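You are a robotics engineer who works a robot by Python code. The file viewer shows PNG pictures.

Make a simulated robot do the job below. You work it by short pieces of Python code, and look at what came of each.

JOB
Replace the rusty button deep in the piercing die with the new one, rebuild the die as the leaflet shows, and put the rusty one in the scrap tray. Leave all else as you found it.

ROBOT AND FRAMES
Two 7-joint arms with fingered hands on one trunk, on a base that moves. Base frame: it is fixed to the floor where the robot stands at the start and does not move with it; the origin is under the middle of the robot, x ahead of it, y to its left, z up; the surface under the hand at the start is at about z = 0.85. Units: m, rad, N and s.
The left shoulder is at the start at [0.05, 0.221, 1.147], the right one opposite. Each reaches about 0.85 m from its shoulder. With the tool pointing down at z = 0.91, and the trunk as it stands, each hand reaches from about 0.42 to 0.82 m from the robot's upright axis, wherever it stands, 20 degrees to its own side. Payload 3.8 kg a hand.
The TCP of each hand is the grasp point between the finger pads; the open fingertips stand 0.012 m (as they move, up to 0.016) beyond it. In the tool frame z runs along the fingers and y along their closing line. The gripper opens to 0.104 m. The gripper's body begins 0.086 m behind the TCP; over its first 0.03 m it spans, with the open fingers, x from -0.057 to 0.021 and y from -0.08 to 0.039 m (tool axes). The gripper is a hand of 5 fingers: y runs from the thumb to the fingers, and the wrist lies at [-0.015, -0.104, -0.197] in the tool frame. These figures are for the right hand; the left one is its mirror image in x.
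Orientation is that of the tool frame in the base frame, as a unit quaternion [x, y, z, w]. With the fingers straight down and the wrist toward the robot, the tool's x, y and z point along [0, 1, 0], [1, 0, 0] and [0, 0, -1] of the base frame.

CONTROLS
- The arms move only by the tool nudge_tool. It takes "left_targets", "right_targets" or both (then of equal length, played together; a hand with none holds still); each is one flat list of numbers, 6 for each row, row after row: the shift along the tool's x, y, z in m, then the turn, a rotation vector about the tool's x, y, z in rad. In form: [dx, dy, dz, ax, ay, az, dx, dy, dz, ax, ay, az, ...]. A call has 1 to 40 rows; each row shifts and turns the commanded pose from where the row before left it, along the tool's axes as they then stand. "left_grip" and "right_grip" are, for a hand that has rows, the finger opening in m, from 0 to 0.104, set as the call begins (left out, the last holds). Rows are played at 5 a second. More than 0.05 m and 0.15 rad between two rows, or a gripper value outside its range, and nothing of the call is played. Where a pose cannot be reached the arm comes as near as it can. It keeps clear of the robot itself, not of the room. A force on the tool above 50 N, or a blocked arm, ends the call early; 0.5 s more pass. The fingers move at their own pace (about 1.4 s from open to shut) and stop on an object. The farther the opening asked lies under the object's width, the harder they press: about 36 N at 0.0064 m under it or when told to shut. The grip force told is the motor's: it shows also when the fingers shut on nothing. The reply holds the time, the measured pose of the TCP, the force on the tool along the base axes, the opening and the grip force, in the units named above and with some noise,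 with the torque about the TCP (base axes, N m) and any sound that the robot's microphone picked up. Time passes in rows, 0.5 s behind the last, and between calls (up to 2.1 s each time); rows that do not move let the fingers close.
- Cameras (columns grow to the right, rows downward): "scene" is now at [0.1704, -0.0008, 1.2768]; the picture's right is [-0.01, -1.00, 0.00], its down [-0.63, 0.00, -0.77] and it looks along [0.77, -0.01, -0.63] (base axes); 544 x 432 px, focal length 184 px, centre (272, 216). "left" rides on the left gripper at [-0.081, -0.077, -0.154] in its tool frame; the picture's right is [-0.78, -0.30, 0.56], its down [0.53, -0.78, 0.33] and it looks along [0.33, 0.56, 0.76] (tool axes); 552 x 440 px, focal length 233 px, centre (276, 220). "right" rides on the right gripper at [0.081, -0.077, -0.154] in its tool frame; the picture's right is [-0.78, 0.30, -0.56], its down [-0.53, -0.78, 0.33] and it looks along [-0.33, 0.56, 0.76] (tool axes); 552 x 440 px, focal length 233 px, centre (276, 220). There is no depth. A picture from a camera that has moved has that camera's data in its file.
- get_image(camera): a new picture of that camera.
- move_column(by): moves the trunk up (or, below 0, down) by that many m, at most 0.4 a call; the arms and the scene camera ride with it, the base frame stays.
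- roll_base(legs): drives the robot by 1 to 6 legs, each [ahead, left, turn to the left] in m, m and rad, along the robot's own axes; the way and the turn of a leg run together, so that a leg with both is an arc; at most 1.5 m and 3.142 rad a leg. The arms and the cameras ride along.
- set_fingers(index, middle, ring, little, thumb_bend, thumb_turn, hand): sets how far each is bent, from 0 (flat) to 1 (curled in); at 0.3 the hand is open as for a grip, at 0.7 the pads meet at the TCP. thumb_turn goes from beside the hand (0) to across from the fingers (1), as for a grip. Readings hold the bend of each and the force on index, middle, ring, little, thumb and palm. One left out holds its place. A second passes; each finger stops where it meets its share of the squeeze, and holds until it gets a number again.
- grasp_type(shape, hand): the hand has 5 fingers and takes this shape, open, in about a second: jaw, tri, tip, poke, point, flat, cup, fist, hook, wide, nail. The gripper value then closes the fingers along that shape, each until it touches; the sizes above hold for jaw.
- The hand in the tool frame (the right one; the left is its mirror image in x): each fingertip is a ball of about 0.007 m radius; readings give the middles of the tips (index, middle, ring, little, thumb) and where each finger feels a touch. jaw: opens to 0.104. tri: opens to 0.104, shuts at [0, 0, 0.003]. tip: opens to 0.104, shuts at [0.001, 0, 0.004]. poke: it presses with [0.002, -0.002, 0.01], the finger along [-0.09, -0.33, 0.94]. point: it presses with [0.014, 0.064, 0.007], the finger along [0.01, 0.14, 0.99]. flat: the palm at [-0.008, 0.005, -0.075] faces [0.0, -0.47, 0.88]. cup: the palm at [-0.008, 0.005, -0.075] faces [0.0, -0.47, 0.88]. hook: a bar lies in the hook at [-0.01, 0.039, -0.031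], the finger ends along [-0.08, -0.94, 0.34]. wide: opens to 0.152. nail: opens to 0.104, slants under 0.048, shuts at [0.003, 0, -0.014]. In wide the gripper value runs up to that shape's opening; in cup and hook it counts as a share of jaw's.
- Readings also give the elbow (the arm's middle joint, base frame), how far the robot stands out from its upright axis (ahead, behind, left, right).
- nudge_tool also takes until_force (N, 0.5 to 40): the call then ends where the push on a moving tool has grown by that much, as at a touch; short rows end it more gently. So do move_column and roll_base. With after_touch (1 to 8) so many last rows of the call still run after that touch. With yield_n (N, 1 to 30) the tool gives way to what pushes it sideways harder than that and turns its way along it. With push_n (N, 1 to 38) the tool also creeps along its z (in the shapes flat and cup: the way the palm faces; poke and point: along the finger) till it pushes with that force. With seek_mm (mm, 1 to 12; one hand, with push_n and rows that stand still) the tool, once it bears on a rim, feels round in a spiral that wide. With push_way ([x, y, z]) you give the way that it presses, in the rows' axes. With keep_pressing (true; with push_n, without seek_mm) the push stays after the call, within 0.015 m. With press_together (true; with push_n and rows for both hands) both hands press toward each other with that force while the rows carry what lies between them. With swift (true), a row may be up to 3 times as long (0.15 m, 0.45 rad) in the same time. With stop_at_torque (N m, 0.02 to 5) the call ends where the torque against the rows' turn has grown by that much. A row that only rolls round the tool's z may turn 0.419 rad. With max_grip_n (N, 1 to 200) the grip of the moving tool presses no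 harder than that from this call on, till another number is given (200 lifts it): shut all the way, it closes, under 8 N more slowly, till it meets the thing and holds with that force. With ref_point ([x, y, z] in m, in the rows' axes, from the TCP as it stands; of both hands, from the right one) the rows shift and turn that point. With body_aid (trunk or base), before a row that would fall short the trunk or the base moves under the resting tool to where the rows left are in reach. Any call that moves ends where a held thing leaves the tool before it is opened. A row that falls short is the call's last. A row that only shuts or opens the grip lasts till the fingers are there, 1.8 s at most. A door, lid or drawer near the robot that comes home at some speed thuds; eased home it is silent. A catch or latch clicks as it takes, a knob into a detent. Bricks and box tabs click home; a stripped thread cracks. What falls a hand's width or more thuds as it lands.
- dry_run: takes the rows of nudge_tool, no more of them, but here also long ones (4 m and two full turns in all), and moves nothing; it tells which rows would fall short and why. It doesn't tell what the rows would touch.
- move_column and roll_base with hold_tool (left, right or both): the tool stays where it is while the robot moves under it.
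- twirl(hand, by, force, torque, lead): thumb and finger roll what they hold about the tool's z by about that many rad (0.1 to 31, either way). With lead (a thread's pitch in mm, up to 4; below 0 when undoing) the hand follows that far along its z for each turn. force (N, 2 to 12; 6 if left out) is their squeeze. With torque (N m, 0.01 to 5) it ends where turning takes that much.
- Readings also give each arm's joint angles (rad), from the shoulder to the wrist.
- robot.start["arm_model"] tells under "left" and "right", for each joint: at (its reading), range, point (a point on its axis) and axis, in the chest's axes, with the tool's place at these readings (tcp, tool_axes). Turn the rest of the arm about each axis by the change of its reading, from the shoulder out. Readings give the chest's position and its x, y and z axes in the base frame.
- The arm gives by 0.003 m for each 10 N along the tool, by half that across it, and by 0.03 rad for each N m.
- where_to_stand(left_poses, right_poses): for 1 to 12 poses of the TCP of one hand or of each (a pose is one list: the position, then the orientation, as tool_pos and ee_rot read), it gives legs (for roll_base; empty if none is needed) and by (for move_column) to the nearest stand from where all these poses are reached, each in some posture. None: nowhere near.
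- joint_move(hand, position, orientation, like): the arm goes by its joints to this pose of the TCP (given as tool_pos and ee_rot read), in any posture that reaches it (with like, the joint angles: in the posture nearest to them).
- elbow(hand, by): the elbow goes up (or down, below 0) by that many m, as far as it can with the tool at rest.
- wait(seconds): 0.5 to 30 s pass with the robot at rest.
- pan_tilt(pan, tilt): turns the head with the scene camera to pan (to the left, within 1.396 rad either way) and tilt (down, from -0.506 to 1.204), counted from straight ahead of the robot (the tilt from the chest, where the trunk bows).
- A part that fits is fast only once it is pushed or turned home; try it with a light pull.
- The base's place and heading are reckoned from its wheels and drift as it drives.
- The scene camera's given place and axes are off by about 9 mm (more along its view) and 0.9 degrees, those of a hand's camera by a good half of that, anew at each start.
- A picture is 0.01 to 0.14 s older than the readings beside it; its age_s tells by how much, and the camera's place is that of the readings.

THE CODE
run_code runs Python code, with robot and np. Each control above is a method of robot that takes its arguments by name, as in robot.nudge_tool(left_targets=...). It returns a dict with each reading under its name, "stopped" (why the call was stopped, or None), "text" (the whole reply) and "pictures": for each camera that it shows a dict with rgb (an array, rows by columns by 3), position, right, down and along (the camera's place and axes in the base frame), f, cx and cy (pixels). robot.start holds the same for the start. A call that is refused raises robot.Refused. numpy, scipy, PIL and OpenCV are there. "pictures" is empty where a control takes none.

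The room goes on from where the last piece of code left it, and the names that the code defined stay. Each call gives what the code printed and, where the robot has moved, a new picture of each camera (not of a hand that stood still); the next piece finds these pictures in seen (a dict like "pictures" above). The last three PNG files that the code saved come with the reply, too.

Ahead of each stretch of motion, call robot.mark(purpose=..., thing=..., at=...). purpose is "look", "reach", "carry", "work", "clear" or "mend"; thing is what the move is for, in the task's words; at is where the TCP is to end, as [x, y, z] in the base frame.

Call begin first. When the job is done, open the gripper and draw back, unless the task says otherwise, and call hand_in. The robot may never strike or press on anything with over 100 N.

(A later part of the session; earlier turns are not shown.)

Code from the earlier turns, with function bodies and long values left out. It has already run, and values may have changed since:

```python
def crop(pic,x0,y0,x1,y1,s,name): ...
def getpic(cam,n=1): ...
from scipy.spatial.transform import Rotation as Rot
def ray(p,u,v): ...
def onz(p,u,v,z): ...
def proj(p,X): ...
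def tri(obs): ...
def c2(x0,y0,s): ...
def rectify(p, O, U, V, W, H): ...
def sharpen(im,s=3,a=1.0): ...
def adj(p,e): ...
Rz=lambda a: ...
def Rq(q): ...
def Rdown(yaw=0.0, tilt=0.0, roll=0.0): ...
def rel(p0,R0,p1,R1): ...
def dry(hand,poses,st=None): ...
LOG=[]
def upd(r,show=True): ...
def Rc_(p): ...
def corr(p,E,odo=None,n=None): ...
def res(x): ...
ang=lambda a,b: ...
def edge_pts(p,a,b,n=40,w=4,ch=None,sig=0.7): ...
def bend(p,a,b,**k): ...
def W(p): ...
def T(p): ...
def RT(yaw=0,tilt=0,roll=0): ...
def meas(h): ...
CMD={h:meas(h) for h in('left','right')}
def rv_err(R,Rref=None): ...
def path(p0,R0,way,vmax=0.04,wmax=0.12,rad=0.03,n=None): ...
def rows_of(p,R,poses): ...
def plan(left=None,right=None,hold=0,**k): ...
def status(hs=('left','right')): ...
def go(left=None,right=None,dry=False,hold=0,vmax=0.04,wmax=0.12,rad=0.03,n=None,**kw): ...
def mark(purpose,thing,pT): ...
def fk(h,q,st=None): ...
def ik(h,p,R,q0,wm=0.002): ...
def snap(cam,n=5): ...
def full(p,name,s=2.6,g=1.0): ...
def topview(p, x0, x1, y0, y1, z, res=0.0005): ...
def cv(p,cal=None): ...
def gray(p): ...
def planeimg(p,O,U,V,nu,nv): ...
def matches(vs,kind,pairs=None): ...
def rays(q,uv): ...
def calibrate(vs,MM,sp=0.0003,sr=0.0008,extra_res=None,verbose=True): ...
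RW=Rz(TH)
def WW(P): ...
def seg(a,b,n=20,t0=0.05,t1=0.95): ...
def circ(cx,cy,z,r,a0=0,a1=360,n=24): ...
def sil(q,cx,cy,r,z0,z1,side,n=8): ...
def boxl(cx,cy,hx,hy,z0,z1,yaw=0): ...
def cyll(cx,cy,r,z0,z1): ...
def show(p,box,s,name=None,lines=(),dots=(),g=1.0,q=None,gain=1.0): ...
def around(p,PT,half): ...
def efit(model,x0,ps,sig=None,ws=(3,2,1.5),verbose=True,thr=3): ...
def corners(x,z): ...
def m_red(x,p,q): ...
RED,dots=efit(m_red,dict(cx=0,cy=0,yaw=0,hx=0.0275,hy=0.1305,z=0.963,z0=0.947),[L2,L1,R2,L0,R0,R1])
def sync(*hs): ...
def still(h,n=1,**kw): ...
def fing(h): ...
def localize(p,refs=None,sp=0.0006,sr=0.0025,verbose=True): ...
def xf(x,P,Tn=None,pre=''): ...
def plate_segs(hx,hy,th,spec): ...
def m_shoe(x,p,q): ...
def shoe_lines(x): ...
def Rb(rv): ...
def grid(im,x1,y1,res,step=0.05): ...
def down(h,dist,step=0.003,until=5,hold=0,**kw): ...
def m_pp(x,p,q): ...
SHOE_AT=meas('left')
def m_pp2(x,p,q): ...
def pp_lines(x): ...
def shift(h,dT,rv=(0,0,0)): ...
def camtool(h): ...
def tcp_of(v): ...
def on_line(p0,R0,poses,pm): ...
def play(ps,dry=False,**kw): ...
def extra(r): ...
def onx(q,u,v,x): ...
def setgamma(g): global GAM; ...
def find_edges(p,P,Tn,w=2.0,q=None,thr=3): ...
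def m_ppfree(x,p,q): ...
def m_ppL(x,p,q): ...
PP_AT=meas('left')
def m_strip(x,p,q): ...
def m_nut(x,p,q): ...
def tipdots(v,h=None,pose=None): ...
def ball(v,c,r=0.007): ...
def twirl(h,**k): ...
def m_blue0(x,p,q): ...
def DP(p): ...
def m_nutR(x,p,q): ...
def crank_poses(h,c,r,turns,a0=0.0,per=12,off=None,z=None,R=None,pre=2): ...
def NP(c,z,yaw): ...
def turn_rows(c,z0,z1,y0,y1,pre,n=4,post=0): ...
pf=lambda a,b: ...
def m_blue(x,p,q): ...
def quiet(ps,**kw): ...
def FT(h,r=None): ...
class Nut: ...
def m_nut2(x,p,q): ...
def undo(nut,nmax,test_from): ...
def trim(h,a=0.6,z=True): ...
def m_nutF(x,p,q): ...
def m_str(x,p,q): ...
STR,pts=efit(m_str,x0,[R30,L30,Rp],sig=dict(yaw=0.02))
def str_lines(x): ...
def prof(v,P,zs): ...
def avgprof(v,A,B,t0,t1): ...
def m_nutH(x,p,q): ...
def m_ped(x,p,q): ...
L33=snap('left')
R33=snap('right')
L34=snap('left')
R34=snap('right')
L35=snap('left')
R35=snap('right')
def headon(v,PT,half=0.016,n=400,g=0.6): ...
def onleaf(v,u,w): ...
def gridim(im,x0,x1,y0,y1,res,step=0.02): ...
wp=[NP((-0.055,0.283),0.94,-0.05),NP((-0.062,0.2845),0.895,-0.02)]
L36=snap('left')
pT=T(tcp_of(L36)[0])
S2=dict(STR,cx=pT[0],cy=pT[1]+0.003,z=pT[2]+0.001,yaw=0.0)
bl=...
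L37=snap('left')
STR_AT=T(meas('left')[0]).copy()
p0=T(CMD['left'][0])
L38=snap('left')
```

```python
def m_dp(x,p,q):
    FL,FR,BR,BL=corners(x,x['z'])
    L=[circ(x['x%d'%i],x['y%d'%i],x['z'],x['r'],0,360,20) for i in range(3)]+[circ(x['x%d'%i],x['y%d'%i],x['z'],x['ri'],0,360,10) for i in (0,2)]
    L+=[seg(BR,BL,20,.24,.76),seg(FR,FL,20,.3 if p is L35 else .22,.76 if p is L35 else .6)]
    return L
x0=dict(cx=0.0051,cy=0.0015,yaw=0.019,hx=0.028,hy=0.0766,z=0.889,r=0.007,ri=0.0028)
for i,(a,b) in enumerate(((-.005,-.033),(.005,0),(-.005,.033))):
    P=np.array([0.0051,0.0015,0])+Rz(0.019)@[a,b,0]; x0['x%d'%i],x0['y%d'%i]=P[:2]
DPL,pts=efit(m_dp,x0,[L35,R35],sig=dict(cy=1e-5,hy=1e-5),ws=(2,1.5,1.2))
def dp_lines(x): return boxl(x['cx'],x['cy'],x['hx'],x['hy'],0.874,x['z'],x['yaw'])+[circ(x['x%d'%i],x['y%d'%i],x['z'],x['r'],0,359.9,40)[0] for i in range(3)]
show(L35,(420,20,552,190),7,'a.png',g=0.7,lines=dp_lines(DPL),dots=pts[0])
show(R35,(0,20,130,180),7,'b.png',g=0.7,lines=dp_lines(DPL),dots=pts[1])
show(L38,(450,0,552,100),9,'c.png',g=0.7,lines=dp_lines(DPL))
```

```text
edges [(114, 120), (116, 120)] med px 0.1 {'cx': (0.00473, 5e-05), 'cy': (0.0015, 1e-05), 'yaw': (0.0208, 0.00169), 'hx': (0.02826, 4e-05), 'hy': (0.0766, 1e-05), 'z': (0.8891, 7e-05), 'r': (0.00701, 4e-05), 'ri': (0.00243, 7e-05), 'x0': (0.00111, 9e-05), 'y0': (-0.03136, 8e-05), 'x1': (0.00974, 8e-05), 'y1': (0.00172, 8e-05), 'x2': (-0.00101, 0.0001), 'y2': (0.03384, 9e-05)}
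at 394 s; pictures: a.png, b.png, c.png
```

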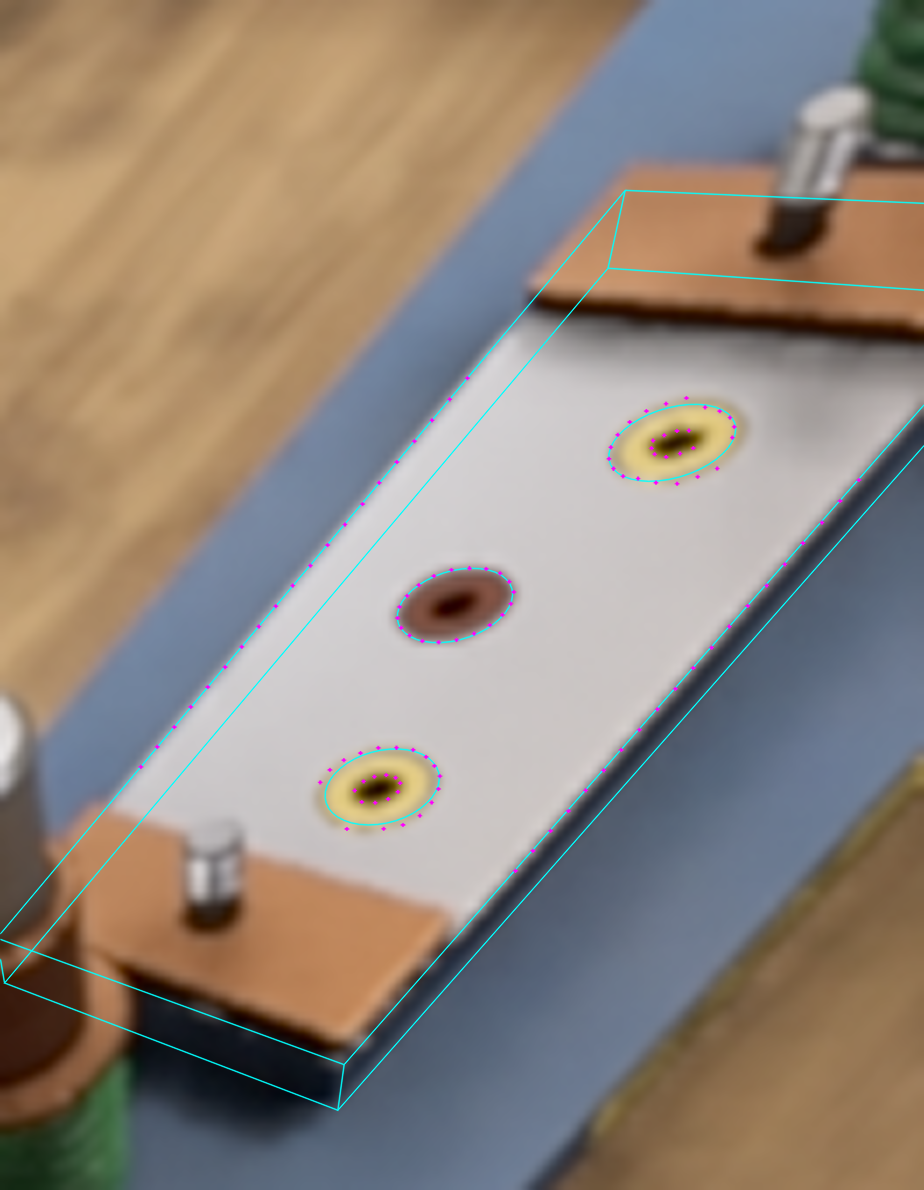

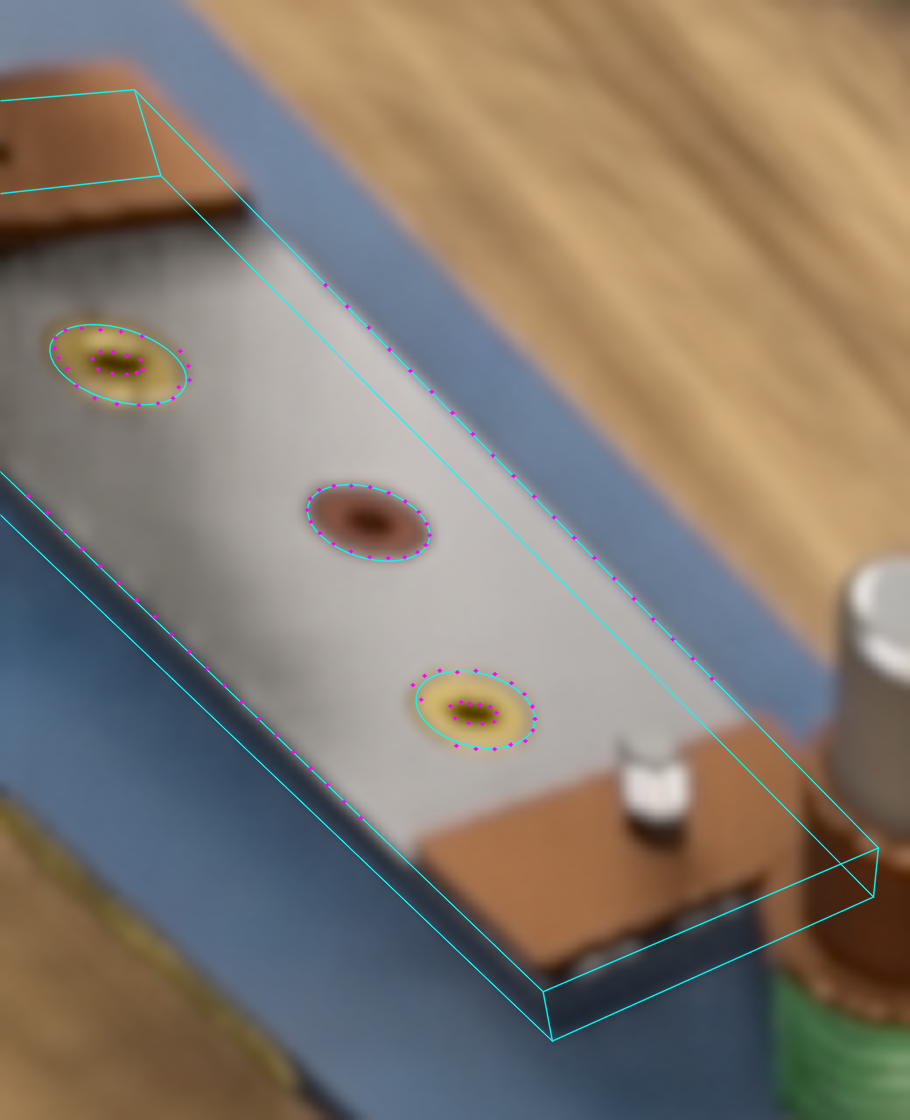

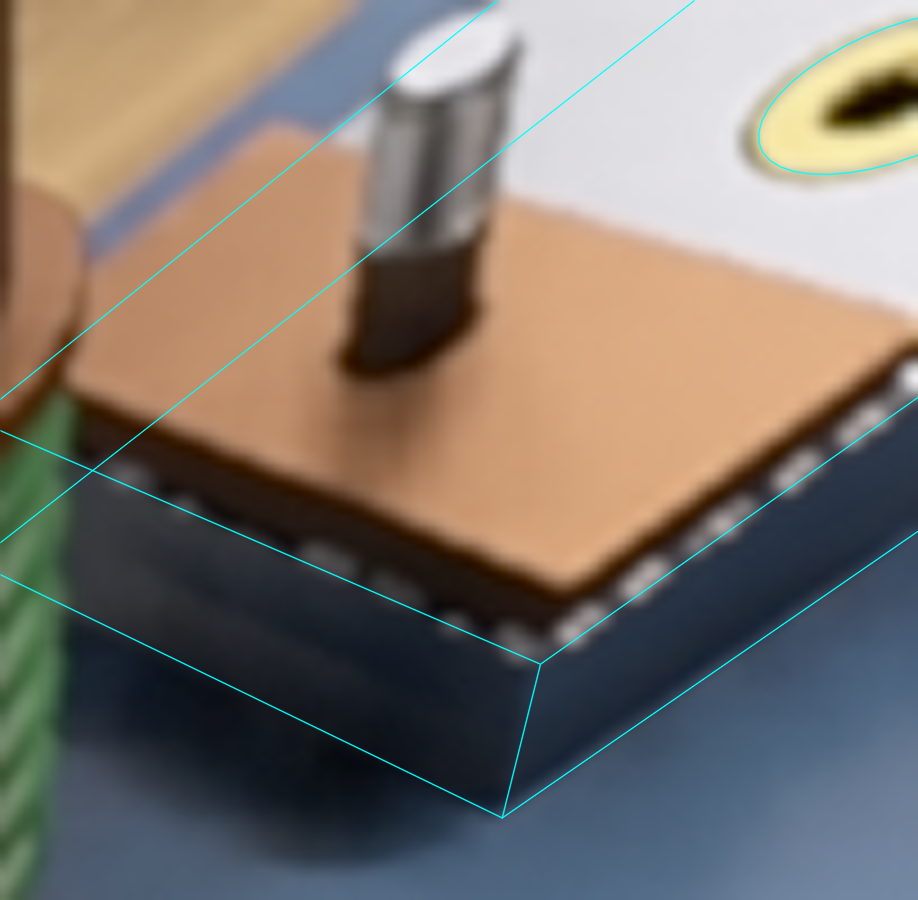

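```python
def blob(v,u,w,rad=4,dark=True):
    im=v['f32'].sum(2); 
    for it in range(3):
        y0,y1,x0,x1=int(w-rad-2),int(w+rad+3),int(u-rad-2),int(u+rad+3)
        yy,xx=np.mgrid[y0:y1,x0:x1]+0.5; m=np.hypot(xx-u,yy-w); sub=im[y0:y1,x0:x1]
        bg=np.median(sub[(m>rad)&(m<rad+2)]); d=np.clip((bg-sub) if dark else (sub-bg),0,None)*(m<=rad); d=np.minimum(d,0.6*d.max()); d=np.clip(d-0.15*d.max(),0,None)
        u,w=(d*xx).sum()/d.sum(),(d*yy).sum()/d.sum()
    return u,w
def m_strF(x,p,q):
    if p['cam']=='left':
        L=plate_segs(STR['hx'],STR['hy'],0.0095,[('FL','FR',20,.6,.98),('FR','BR',12,.05,.95),('BR','BL',15,.03,.36),('FL','BL',4,.03,.2),('FL','FR',4,.02,.12)])
    else:
        L=plate_segs(STR['hx'],STR['hy'],0.0095,[('FL','FR',20,.62,.98),('FR','BR',10,.05,.7),('BR','BL',20,.15,.8)])
    return [xf(x,*l) for l in L]
def inhand(x,v):
    p,R=tcp_of(v); Rp=RW@Rot.from_rotvec([x['rx'],x['ry'],x['rz']]).as_matrix(); R0=RT(0)
    Rrel=R0@R.T@Rp
    return (RW.T@R0@R.T@(W([x['x'],x['y'],x['z']])-p)).round(4),Rot.from_matrix(RW.T@Rrel).as_rotvec().round(4)
for nm,vs in (('33',[L33,R33]),('34',[L34,R34]),('34L',[L34]),('35',[L35]),('36',[L36]),('37',[L37])):
    p,R=tcp_of(vs[0]); pT=T(p); e=rv_err(R)
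    x,pts=efit(m_strF,dict(x=pT[0],y=pT[1]+0.002,z=pT[2]+0.001,rx=0,ry=0,rz=e[2]+0.018),vs,sig=dict(x=.002,y=.003,z=.002,rx=.05,ry=.03,rz=.03),verbose=False)
    print(nm,{k:round(v,4) for k,v in x.items()},inhand(x,vs[0]))
```

```text
33 {'x': np.float64(0.0048), 'y': np.float64(0.0012), 'z': np.float64(0.9055), 'rx': np.float64(0.0024), 'ry': np.float64(0.0129), 'rz': np.float64(0.0209)} (array([0.0002, 0.002 , 0.0013]), array([0.0037, 0.015 , 0.021 ]))
34 {'x': np.float64(0.0051), 'y': np.float64(0.0013), 'z': np.float64(0.9385), 'rx': np.float64(0.0287), 'ry': np.float64(0.0112), 'rz': np.float64(0.0523)} (array([0.0002, 0.0011, 0.0003]), array([0.031 , 0.0127, 0.0504]))
34L {'x': np.float64(0.0053), 'y': np.float64(0.0012), 'z': np.float64(0.9383), 'rx': np.float64(0.0337), 'ry': np.float64(0.0067), 'rz': np.float64(0.0537)} (array([0.0003, 0.001 , 0.0001]), array([0.036 , 0.0082, 0.0518]))
35 {'x': np.float64(-0.0011), 'y': np.float64(0.2701), 'z': np.float64(1.0241), 'rx': np.float64(0.0276), 'ry': np.float64(-0.0047), 'rz': np.float64(-0.3256)} (array([ 0.0007,  0.0017, -0.0002]), array([ 0.0241, -0.0033,  0.0241]))
36 {'x': np.float64(-0.0614), 'y': np.float64(0.2841), 'z': np.float64(0.8942), 'rx': np.float64(0.027), 'ry': np.float64(-0.0061), 'rz': np.float64(0.0106)} (array([ 0.0007,  0.0016, -0.0003]), array([ 0.0316, -0.0031,  0.0292]))
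37 {'x': np.float64(-0.064), 'y': np.float64(0.284), 'z': np.float64(0.8827), 'rx': np.float64(-0.0038), 'ry': np.float64(-0.0782), 'rz': np.float64(0.0503)} (array([-0.0026,  0.0008,  0.0021]), array([ 0.0026, -0.0778,  0.0702]))
at 394 s; pictures: none, as the robot has not moved
```

```python
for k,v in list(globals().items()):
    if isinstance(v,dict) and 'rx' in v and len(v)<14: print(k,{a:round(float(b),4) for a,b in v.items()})
for i,l in enumerate(LOG):
    if l.get('left_shape')=='jaw' and l.get('left_gripper_force',0)>20:
        print(i,l.get('time_s'),T(np.array(l['left_tool_pos'])).round(4),rv_err(Rot.from_quat(l['left_ee_rot']).as_matrix()).round(3),'F',(RW.T@np.array(l['left_force'])).round(1),'M',(RW.T@np.array(l['left_wrist_torque'])).round(2),l['left_finger forces'][:5])
print(SHOE_AT,PP_AT,RED)
```

```text
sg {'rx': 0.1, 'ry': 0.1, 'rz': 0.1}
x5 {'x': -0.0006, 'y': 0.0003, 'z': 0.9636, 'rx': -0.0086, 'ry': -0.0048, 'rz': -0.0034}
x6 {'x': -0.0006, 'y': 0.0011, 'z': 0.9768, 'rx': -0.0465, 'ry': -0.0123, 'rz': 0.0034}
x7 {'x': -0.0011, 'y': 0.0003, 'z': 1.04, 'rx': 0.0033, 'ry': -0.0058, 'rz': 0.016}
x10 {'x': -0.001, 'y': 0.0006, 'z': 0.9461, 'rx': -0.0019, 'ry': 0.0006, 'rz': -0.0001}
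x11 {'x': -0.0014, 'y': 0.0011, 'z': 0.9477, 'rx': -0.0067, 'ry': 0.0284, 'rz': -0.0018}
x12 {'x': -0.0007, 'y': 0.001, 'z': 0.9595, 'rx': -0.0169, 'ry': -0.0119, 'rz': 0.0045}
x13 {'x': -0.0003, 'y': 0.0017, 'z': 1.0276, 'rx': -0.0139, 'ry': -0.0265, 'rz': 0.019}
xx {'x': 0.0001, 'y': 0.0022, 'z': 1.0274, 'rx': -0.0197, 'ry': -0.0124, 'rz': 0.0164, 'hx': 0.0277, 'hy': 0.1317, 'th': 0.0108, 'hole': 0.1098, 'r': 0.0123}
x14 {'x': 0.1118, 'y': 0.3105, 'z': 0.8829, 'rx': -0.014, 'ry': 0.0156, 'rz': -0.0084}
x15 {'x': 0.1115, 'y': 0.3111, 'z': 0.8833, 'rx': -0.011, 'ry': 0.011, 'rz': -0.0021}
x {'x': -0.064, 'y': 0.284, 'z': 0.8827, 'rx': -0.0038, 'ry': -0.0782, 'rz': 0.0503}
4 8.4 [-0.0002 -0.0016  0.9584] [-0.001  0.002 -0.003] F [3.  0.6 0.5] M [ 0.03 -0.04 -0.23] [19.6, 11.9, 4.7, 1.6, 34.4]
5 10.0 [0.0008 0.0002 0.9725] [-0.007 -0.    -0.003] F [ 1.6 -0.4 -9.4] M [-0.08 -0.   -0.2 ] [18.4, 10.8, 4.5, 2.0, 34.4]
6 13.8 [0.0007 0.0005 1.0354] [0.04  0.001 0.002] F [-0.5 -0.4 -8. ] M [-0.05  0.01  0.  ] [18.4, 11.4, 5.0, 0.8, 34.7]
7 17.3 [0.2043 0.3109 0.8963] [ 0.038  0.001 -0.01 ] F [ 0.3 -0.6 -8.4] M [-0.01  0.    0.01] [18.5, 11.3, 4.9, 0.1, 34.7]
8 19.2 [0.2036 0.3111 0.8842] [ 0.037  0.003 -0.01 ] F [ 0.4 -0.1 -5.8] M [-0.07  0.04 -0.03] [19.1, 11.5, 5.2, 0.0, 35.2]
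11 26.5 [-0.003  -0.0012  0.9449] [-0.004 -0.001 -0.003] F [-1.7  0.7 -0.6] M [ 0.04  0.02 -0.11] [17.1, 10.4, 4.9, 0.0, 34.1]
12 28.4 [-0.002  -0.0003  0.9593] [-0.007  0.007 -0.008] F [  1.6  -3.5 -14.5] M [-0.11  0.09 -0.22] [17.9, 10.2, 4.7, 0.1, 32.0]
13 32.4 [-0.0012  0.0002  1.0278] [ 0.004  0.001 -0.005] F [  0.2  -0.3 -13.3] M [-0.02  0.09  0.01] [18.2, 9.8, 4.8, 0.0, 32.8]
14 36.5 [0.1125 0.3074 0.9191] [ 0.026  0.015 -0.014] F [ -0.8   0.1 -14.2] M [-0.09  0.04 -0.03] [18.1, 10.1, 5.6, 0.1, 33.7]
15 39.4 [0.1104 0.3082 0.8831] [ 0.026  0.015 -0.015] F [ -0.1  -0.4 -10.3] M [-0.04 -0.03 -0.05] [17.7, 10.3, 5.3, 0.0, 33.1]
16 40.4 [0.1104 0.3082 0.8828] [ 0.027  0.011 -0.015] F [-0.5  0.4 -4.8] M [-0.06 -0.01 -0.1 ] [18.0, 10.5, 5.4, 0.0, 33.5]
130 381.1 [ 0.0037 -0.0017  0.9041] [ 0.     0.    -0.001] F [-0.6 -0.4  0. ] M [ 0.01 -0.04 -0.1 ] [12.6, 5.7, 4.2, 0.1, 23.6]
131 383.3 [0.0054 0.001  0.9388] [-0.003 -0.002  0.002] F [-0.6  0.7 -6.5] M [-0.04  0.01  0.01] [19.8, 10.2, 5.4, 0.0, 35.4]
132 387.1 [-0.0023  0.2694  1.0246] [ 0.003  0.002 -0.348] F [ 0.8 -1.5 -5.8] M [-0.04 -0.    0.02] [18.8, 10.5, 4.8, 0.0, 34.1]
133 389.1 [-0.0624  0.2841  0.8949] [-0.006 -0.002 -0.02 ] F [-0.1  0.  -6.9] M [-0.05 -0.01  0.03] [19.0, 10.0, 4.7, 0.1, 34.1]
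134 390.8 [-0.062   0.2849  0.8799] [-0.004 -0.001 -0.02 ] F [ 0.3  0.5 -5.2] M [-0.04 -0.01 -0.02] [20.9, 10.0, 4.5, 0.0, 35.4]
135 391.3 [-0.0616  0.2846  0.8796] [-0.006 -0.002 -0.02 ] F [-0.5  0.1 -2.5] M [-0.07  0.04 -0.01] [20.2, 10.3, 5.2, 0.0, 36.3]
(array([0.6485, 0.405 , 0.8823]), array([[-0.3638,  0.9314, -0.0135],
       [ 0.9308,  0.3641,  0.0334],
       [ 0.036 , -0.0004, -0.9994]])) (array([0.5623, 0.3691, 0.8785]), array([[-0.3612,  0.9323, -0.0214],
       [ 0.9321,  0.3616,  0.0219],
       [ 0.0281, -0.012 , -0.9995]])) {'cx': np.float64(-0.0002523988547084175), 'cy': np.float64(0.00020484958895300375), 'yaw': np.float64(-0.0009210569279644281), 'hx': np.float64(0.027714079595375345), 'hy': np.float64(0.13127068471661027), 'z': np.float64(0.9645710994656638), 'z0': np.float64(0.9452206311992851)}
at 394 s; pictures: none, as the robot has not moved
```

```python
mark('reach','grey die plate',[0.0047,-0.0015,0.8872])
trim('left')
wp=[NP((-0.05,0.26),0.98,-0.02),NP((-0.02,0.19),1.035,-0.01),NP((0.003,0.03),1.032,0),NP((0.0047,-0.0015),0.98,0.0),NP((0.0047,-0.0015),0.915,0.0)]
go(left=wp,dry=True)
r=go(left=wp,rad=0.04,left_grip=0.072)
L39=snap('left'); R39=snap('right'); localize(L39); localize(R39)
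print(T(tcp_of(L39)[0]))
show(L39,(160,120,500,400),4,'a.png',g=0.7,lines=dp_lines(DPL))
show(R39,(0,0,200,240),5,'b.png',g=0.7,lines=dp_lines(DPL))
```

```text
14 rows: every row is in reach
t 396.7 stopped: None {}
left T [ 0.0078 -0.0035  0.9153] rot [-0.0028  0.0005 -0.0009] | meas-cmd [ 0.0031 -0.002   0.0003] [-0.0028  0.0005 -0.0009]
   F [-0.1674 -0.1482  0.    ] M [-0.0112 -0.0278  0.    ] w 0.0725 gf 0.0 jaw ff [0.0, 0.1, 0.0, 0.1, 0.1, 0.0] q [1.557, 0.492, -1.534, 1.887, 0.799, -1.47, 1.422] elb [-0.1856  0.3297  1.114 ]
loc left 283 700 dpos [ 0.0009 -0.001  -0.0004] drot [0.0014 0.0003 0.0002] rms 0.54
loc right 430 767 dpos [0.0002 0.0015 0.0003] drot [-0.0002  0.0014  0.0022] rms 0.44
[ 0.0071 -0.0031  0.915 ]
at 397 s; pictures: scene, left, a.png, b.png
```

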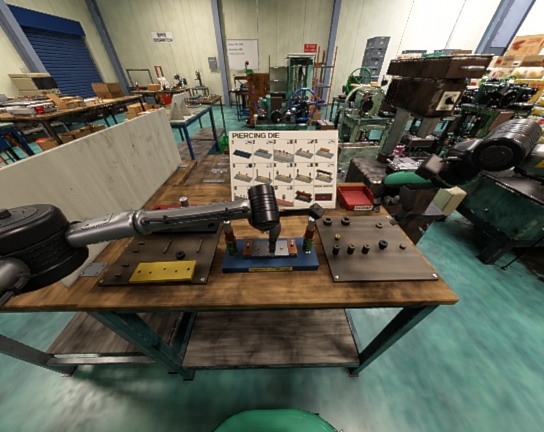

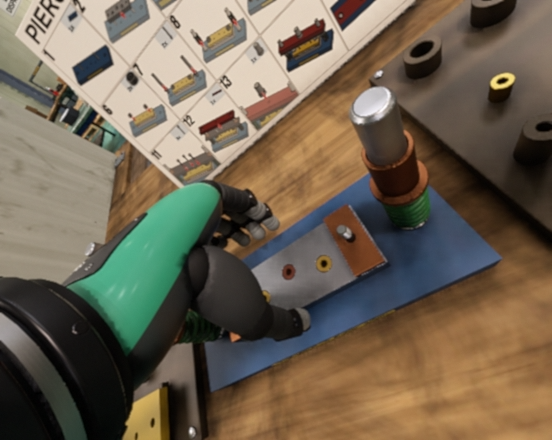

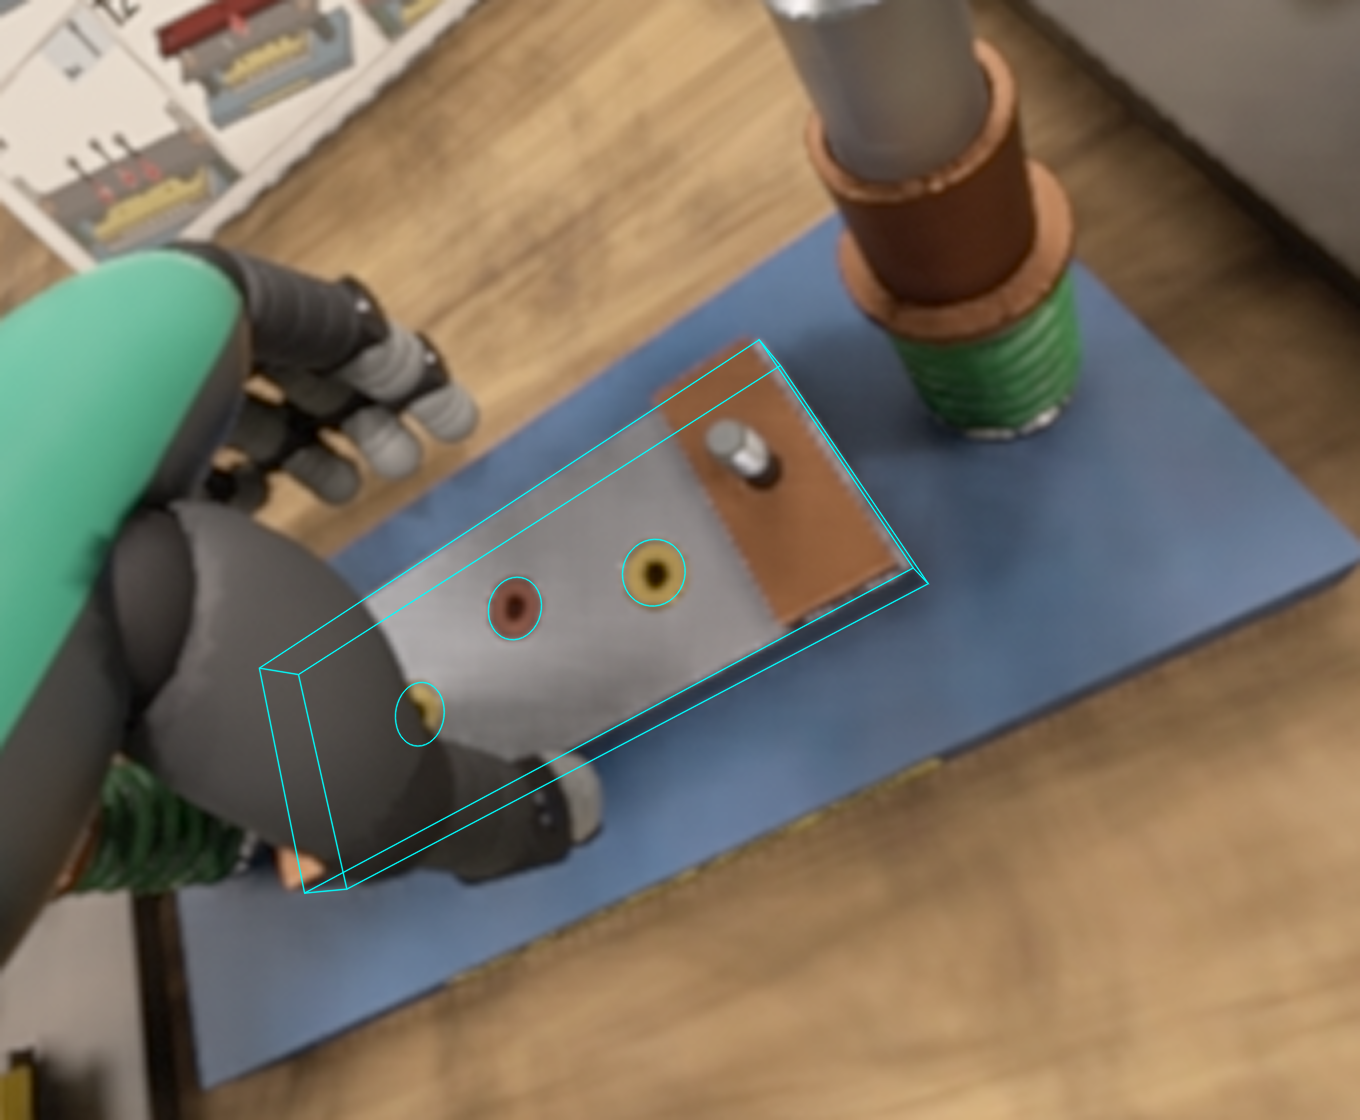

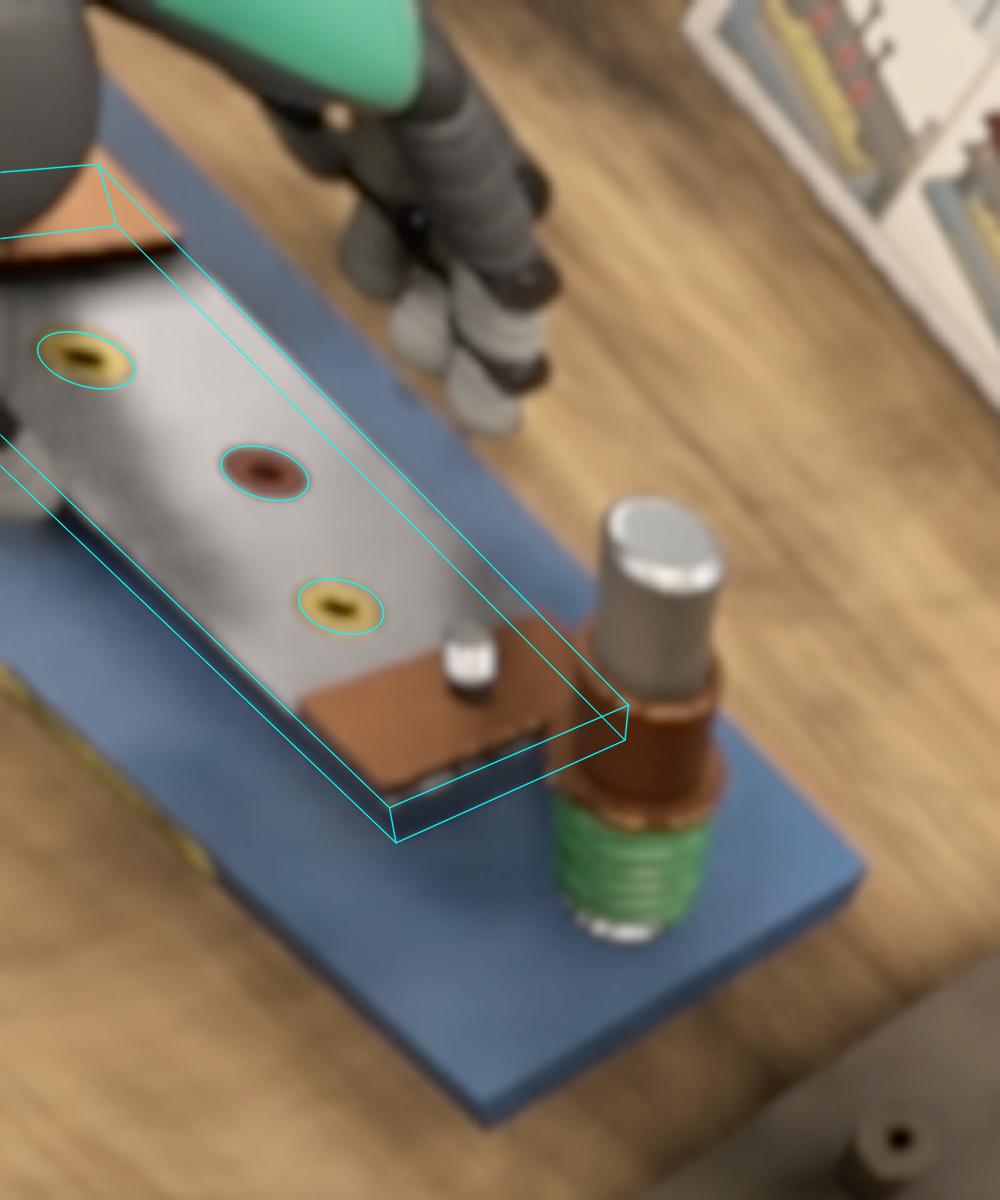

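```python
def setcmd(h,v=None,wv=0.6):
    pm,Rm=meas(h); p,R=CMD[h]
    if v is not None:
        pv,Rv=tcp_of(v); pm=pm*(1-wv)+pv*wv; Rm=Rot.from_matrix([Rm,Rv]).mean([1-wv,wv]).as_matrix()
    CMD[h]=(pm,Rm)
setcmd('left',L39)
ps=[NP((0.0058,-0.0022),0.910,-0.002)]+[NP((0.0045,-0.0012),z,-0.003) for z in (0.905,0.900,0.895,0.891,0.8872)]
r=play({'left':ps},until_force=4)
L40=snap('left'); localize(L40); print(T(tcp_of(L40)[0]),rv_err(tcp_of(L40)[1]))
```

```text
t 398.5 stopped: None {}
left T [ 0.0028 -0.0008  0.8861] rot [-0.0033 -0.0022 -0.0009] | meas-cmd [-0.0017  0.0004 -0.0011] [-0.0033 -0.0022  0.0021]
   F [-0.1281  1.0216  1.    ] M [ 0.0315 -0.0558  0.    ] w 0.0725 gf 0.0 jaw ff [0.1, 1.3, 0.1, 0.0, 0.1, 0.0] q [1.506, 0.503, -1.566, 1.894, 0.737, -1.438, 1.449] elb [-0.1879  0.3336  1.0976]
loc left 292 596 dpos [ 0.0011 -0.0001  0.0003] drot [ 0.0001 -0.0001  0.0001] rms 0.55
[ 0.0024 -0.      0.8872] [-0.0013 -0.0011 -0.0003]
at 398 s; pictures: scene, left
```

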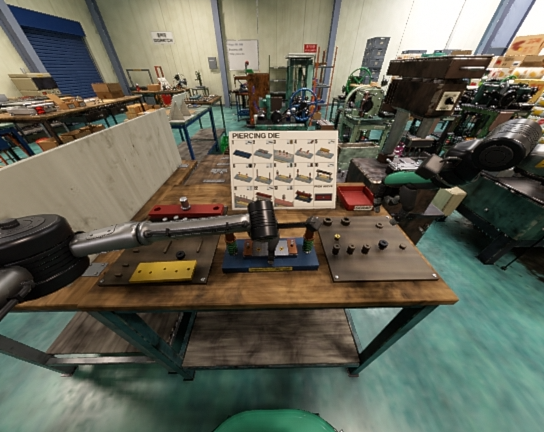

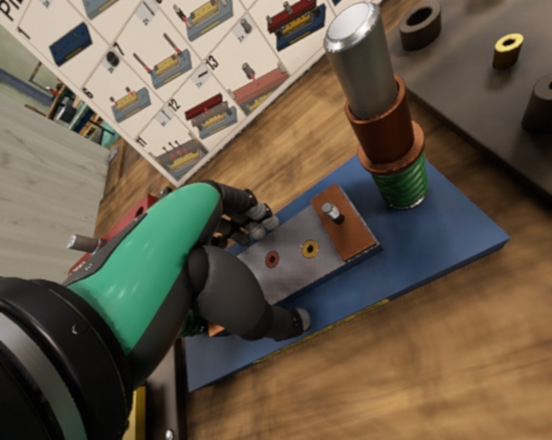

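```python
tg=shift('left',[0.0017,-0.0005,0.0012])
r=play({'left':[tg]*7},left_grip=0.0)
fing('left')
L41=snap('left'); R41=snap('right'); localize(L41); localize(R41); print(T(tcp_of(L41)[0]),rv_err(tcp_of(L41)[1]))
show(L41,(160,120,500,400),4,'a.png',g=0.7,lines=dp_lines(DPL))
show(R41,(0,0,200,240),5,'b.png',g=0.7,lines=dp_lines(DPL))
```

```text
t 400.3 stopped: None {'left_mean force': [0.69, -0.01, 0.07], 'right_mean force': [-0.07, 0.01, 0.08]}
left T [0.0039 0.0004 0.8886] rot [-0.0034  0.005  -0.0026] | meas-cmd [-0.0023  0.0021  0.0002] [-0.0034  0.005   0.0004]
   F [0.0565 0.4084 0.4   ] M [ 0.0058  0.0947 -0.06  ] w 0.0418 gf 35.8 jaw ff [18.9, 11.4, 4.6, 0.1, 35.1, 0.0] q [1.508, 0.504, -1.562, 1.888, 0.744, -1.435, 1.44] elb [-0.1896  0.3321  1.102 ]
tips [[-0.0061, 0.0319, 0.0045], [0.0107, 0.0333, 0.0038], [0.0288, 0.032, 0.0002], [0.0424, 0.0263, -0.0119], [0.0002, -0.0318, 0.0031]] touch [[-0.0063, 0.0278, 0.0043], [0.0111, 0.0274, 0.004], [0.0267, 0.0286, 0.0], None, [-0.0002, -0.0281, 0.0034]] bend [0.51, 0.51, 0.51, 0.56, 0.55, 1.0]
loc left 296 595 dpos [0.0001 0.0003 0.0003] drot [0.0008 0.0024 0.0001] rms 0.55
loc right 482 770 dpos [0.0002 0.0015 0.0003] drot [-0.0001  0.0012  0.0022] rms 0.43
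[0.004  0.0002 0.888 ] [-0.0019  0.0025 -0.0043]
at 400 s; pictures: scene, left, a.png, b.png
```

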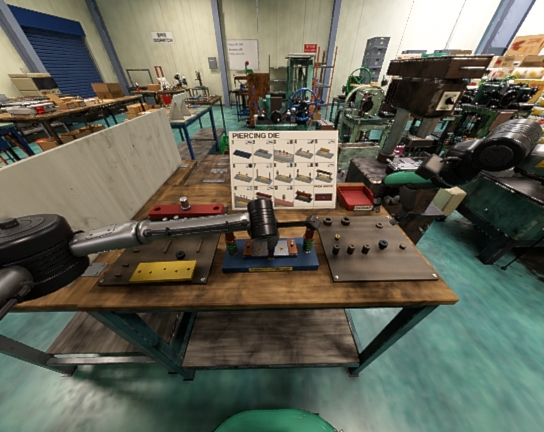

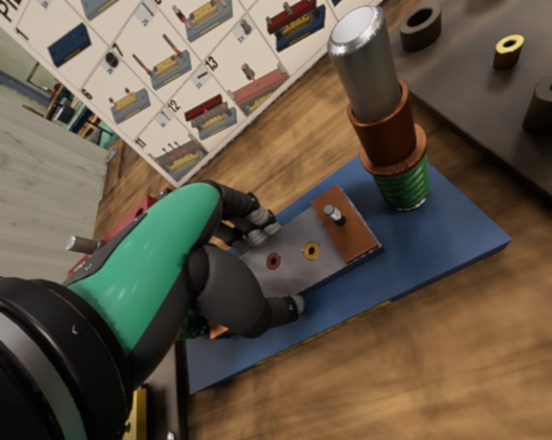

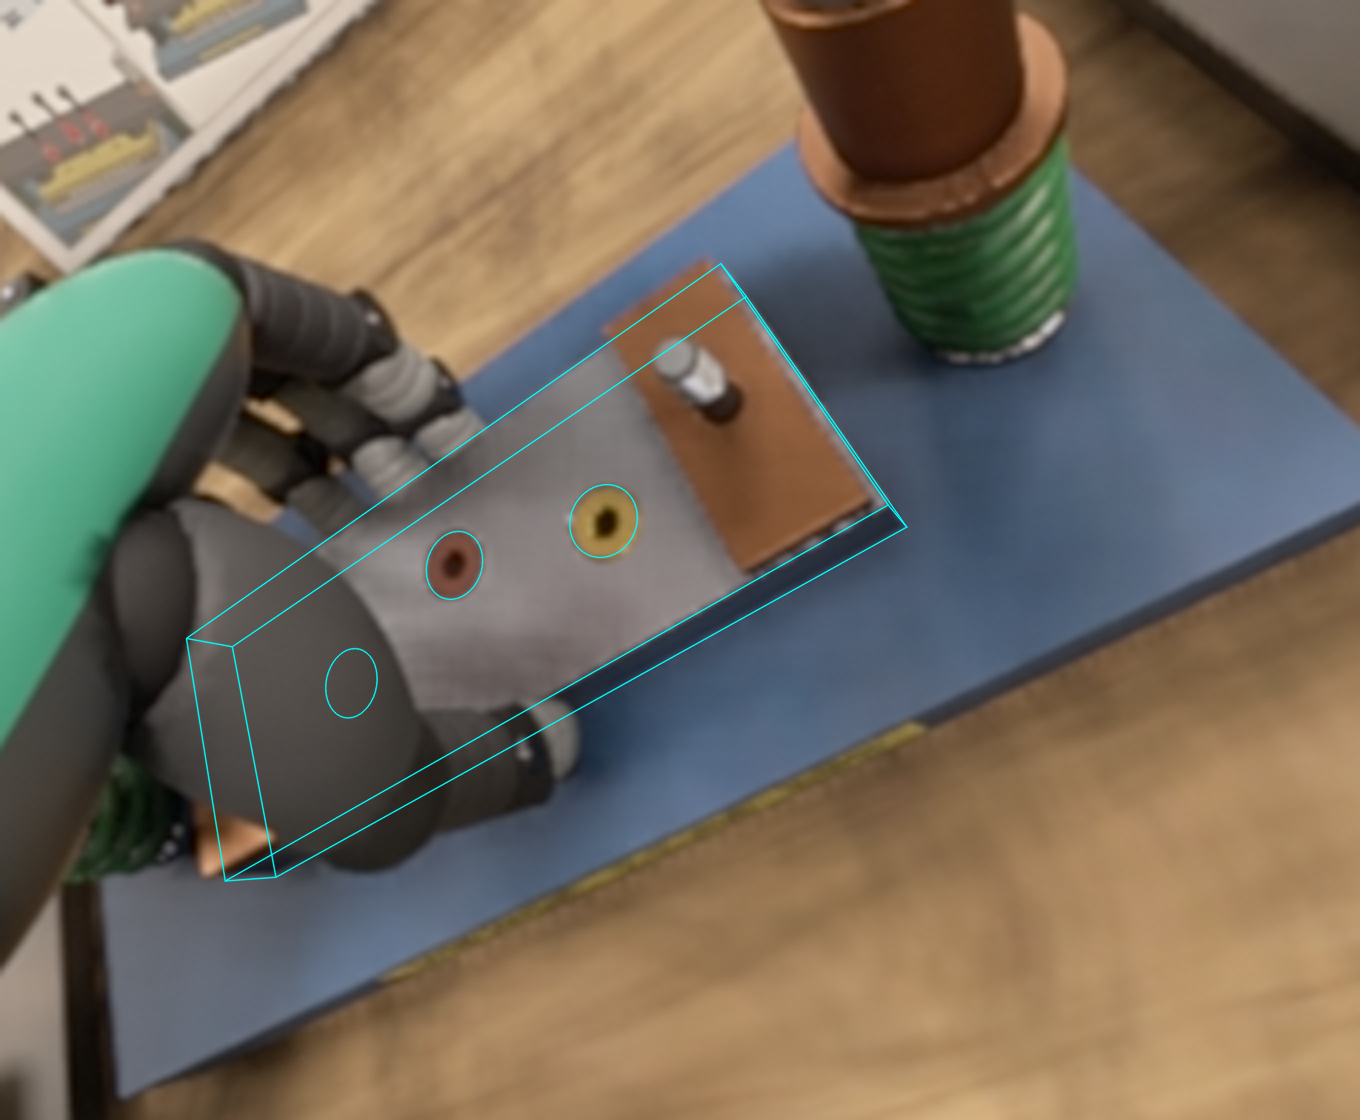

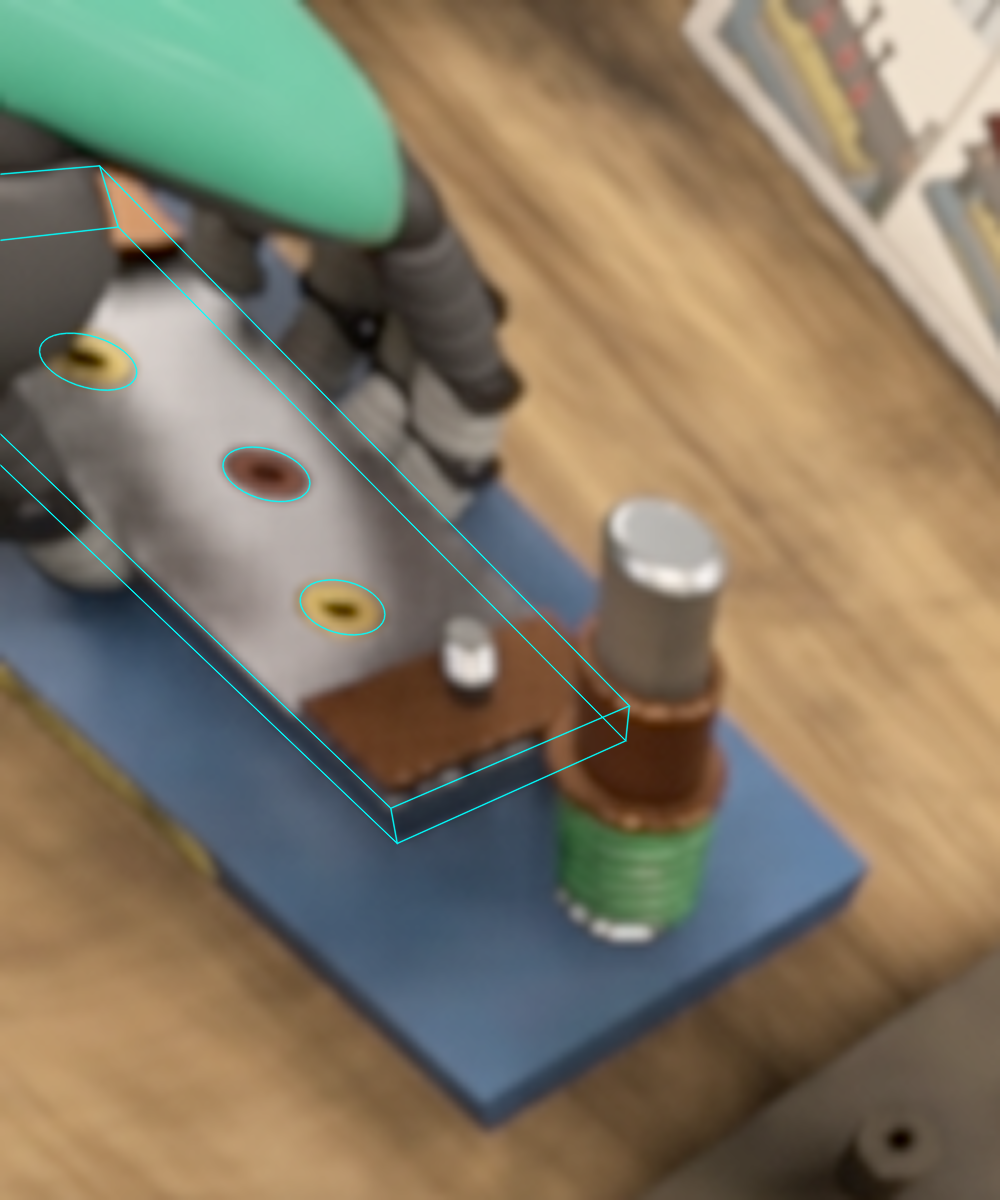

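```python
mark('carry','grey die plate with its spacers',[-0.003,0.268,1.025])
DP_CMD=CMD['left']; DP_V=L41
r=down('left',-0.011,step=0.0022,until=20)
fing('left')
L42=snap('left'); R42=snap('right'); localize(L42); localize(R42); print(T(tcp_of(L42)[0]),rv_err(tcp_of(L42)[1]))
show(L42,(200,160,420,360),6,'a.png',g=0.7)
show(R42,(0,0,160,200),6,'b.png',g=0.7)
```

```text
t 401.6 stopped: None {}
left T [ 0.0045 -0.      0.8944] rot [-0.0011  0.0017 -0.0026] | meas-cmd [-0.0017  0.0017 -0.005 ] [-0.0011  0.0017  0.0004]
   F [ -0.9459   0.596  -11.4   ] M [-0.0223 -0.0018 -0.03  ] w 0.04 gf 35.8 jaw ff [18.2, 11.0, 4.1, 0.1, 34.1, 0.0] q [1.538, 0.506, -1.571, 1.897, 0.766, -1.438, 1.447] elb [-0.1848  0.3361  1.1074]
tips [[-0.0068, 0.0316, 0.0043], [0.0107, 0.0333, 0.0038], [0.0288, 0.032, 0.0002], [0.0424, 0.0263, -0.0119], [-0.0006, -0.032, 0.0035]] touch [[-0.0074, 0.0282, 0.0042], [0.0108, 0.0278, 0.0037], [0.0259, 0.0265, -0.0001], None, [-0.0001, -0.028, 0.0032]] bend [0.51, 0.51, 0.51, 0.56, 0.55, 1.0]
loc left 299 598 dpos [-0.0003  0.0009  0.0004] drot [-0.0018 -0.0013 -0.0004] rms 0.54
loc right 482 767 dpos [0.0002 0.0014 0.0001] drot [-0.0003 -0.     -0.    ] rms 0.42
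[0.0043 0.0004 0.8941] [-0.0017  0.0024 -0.0026]
at 402 s; pictures: scene, left, a.png, b.png
```

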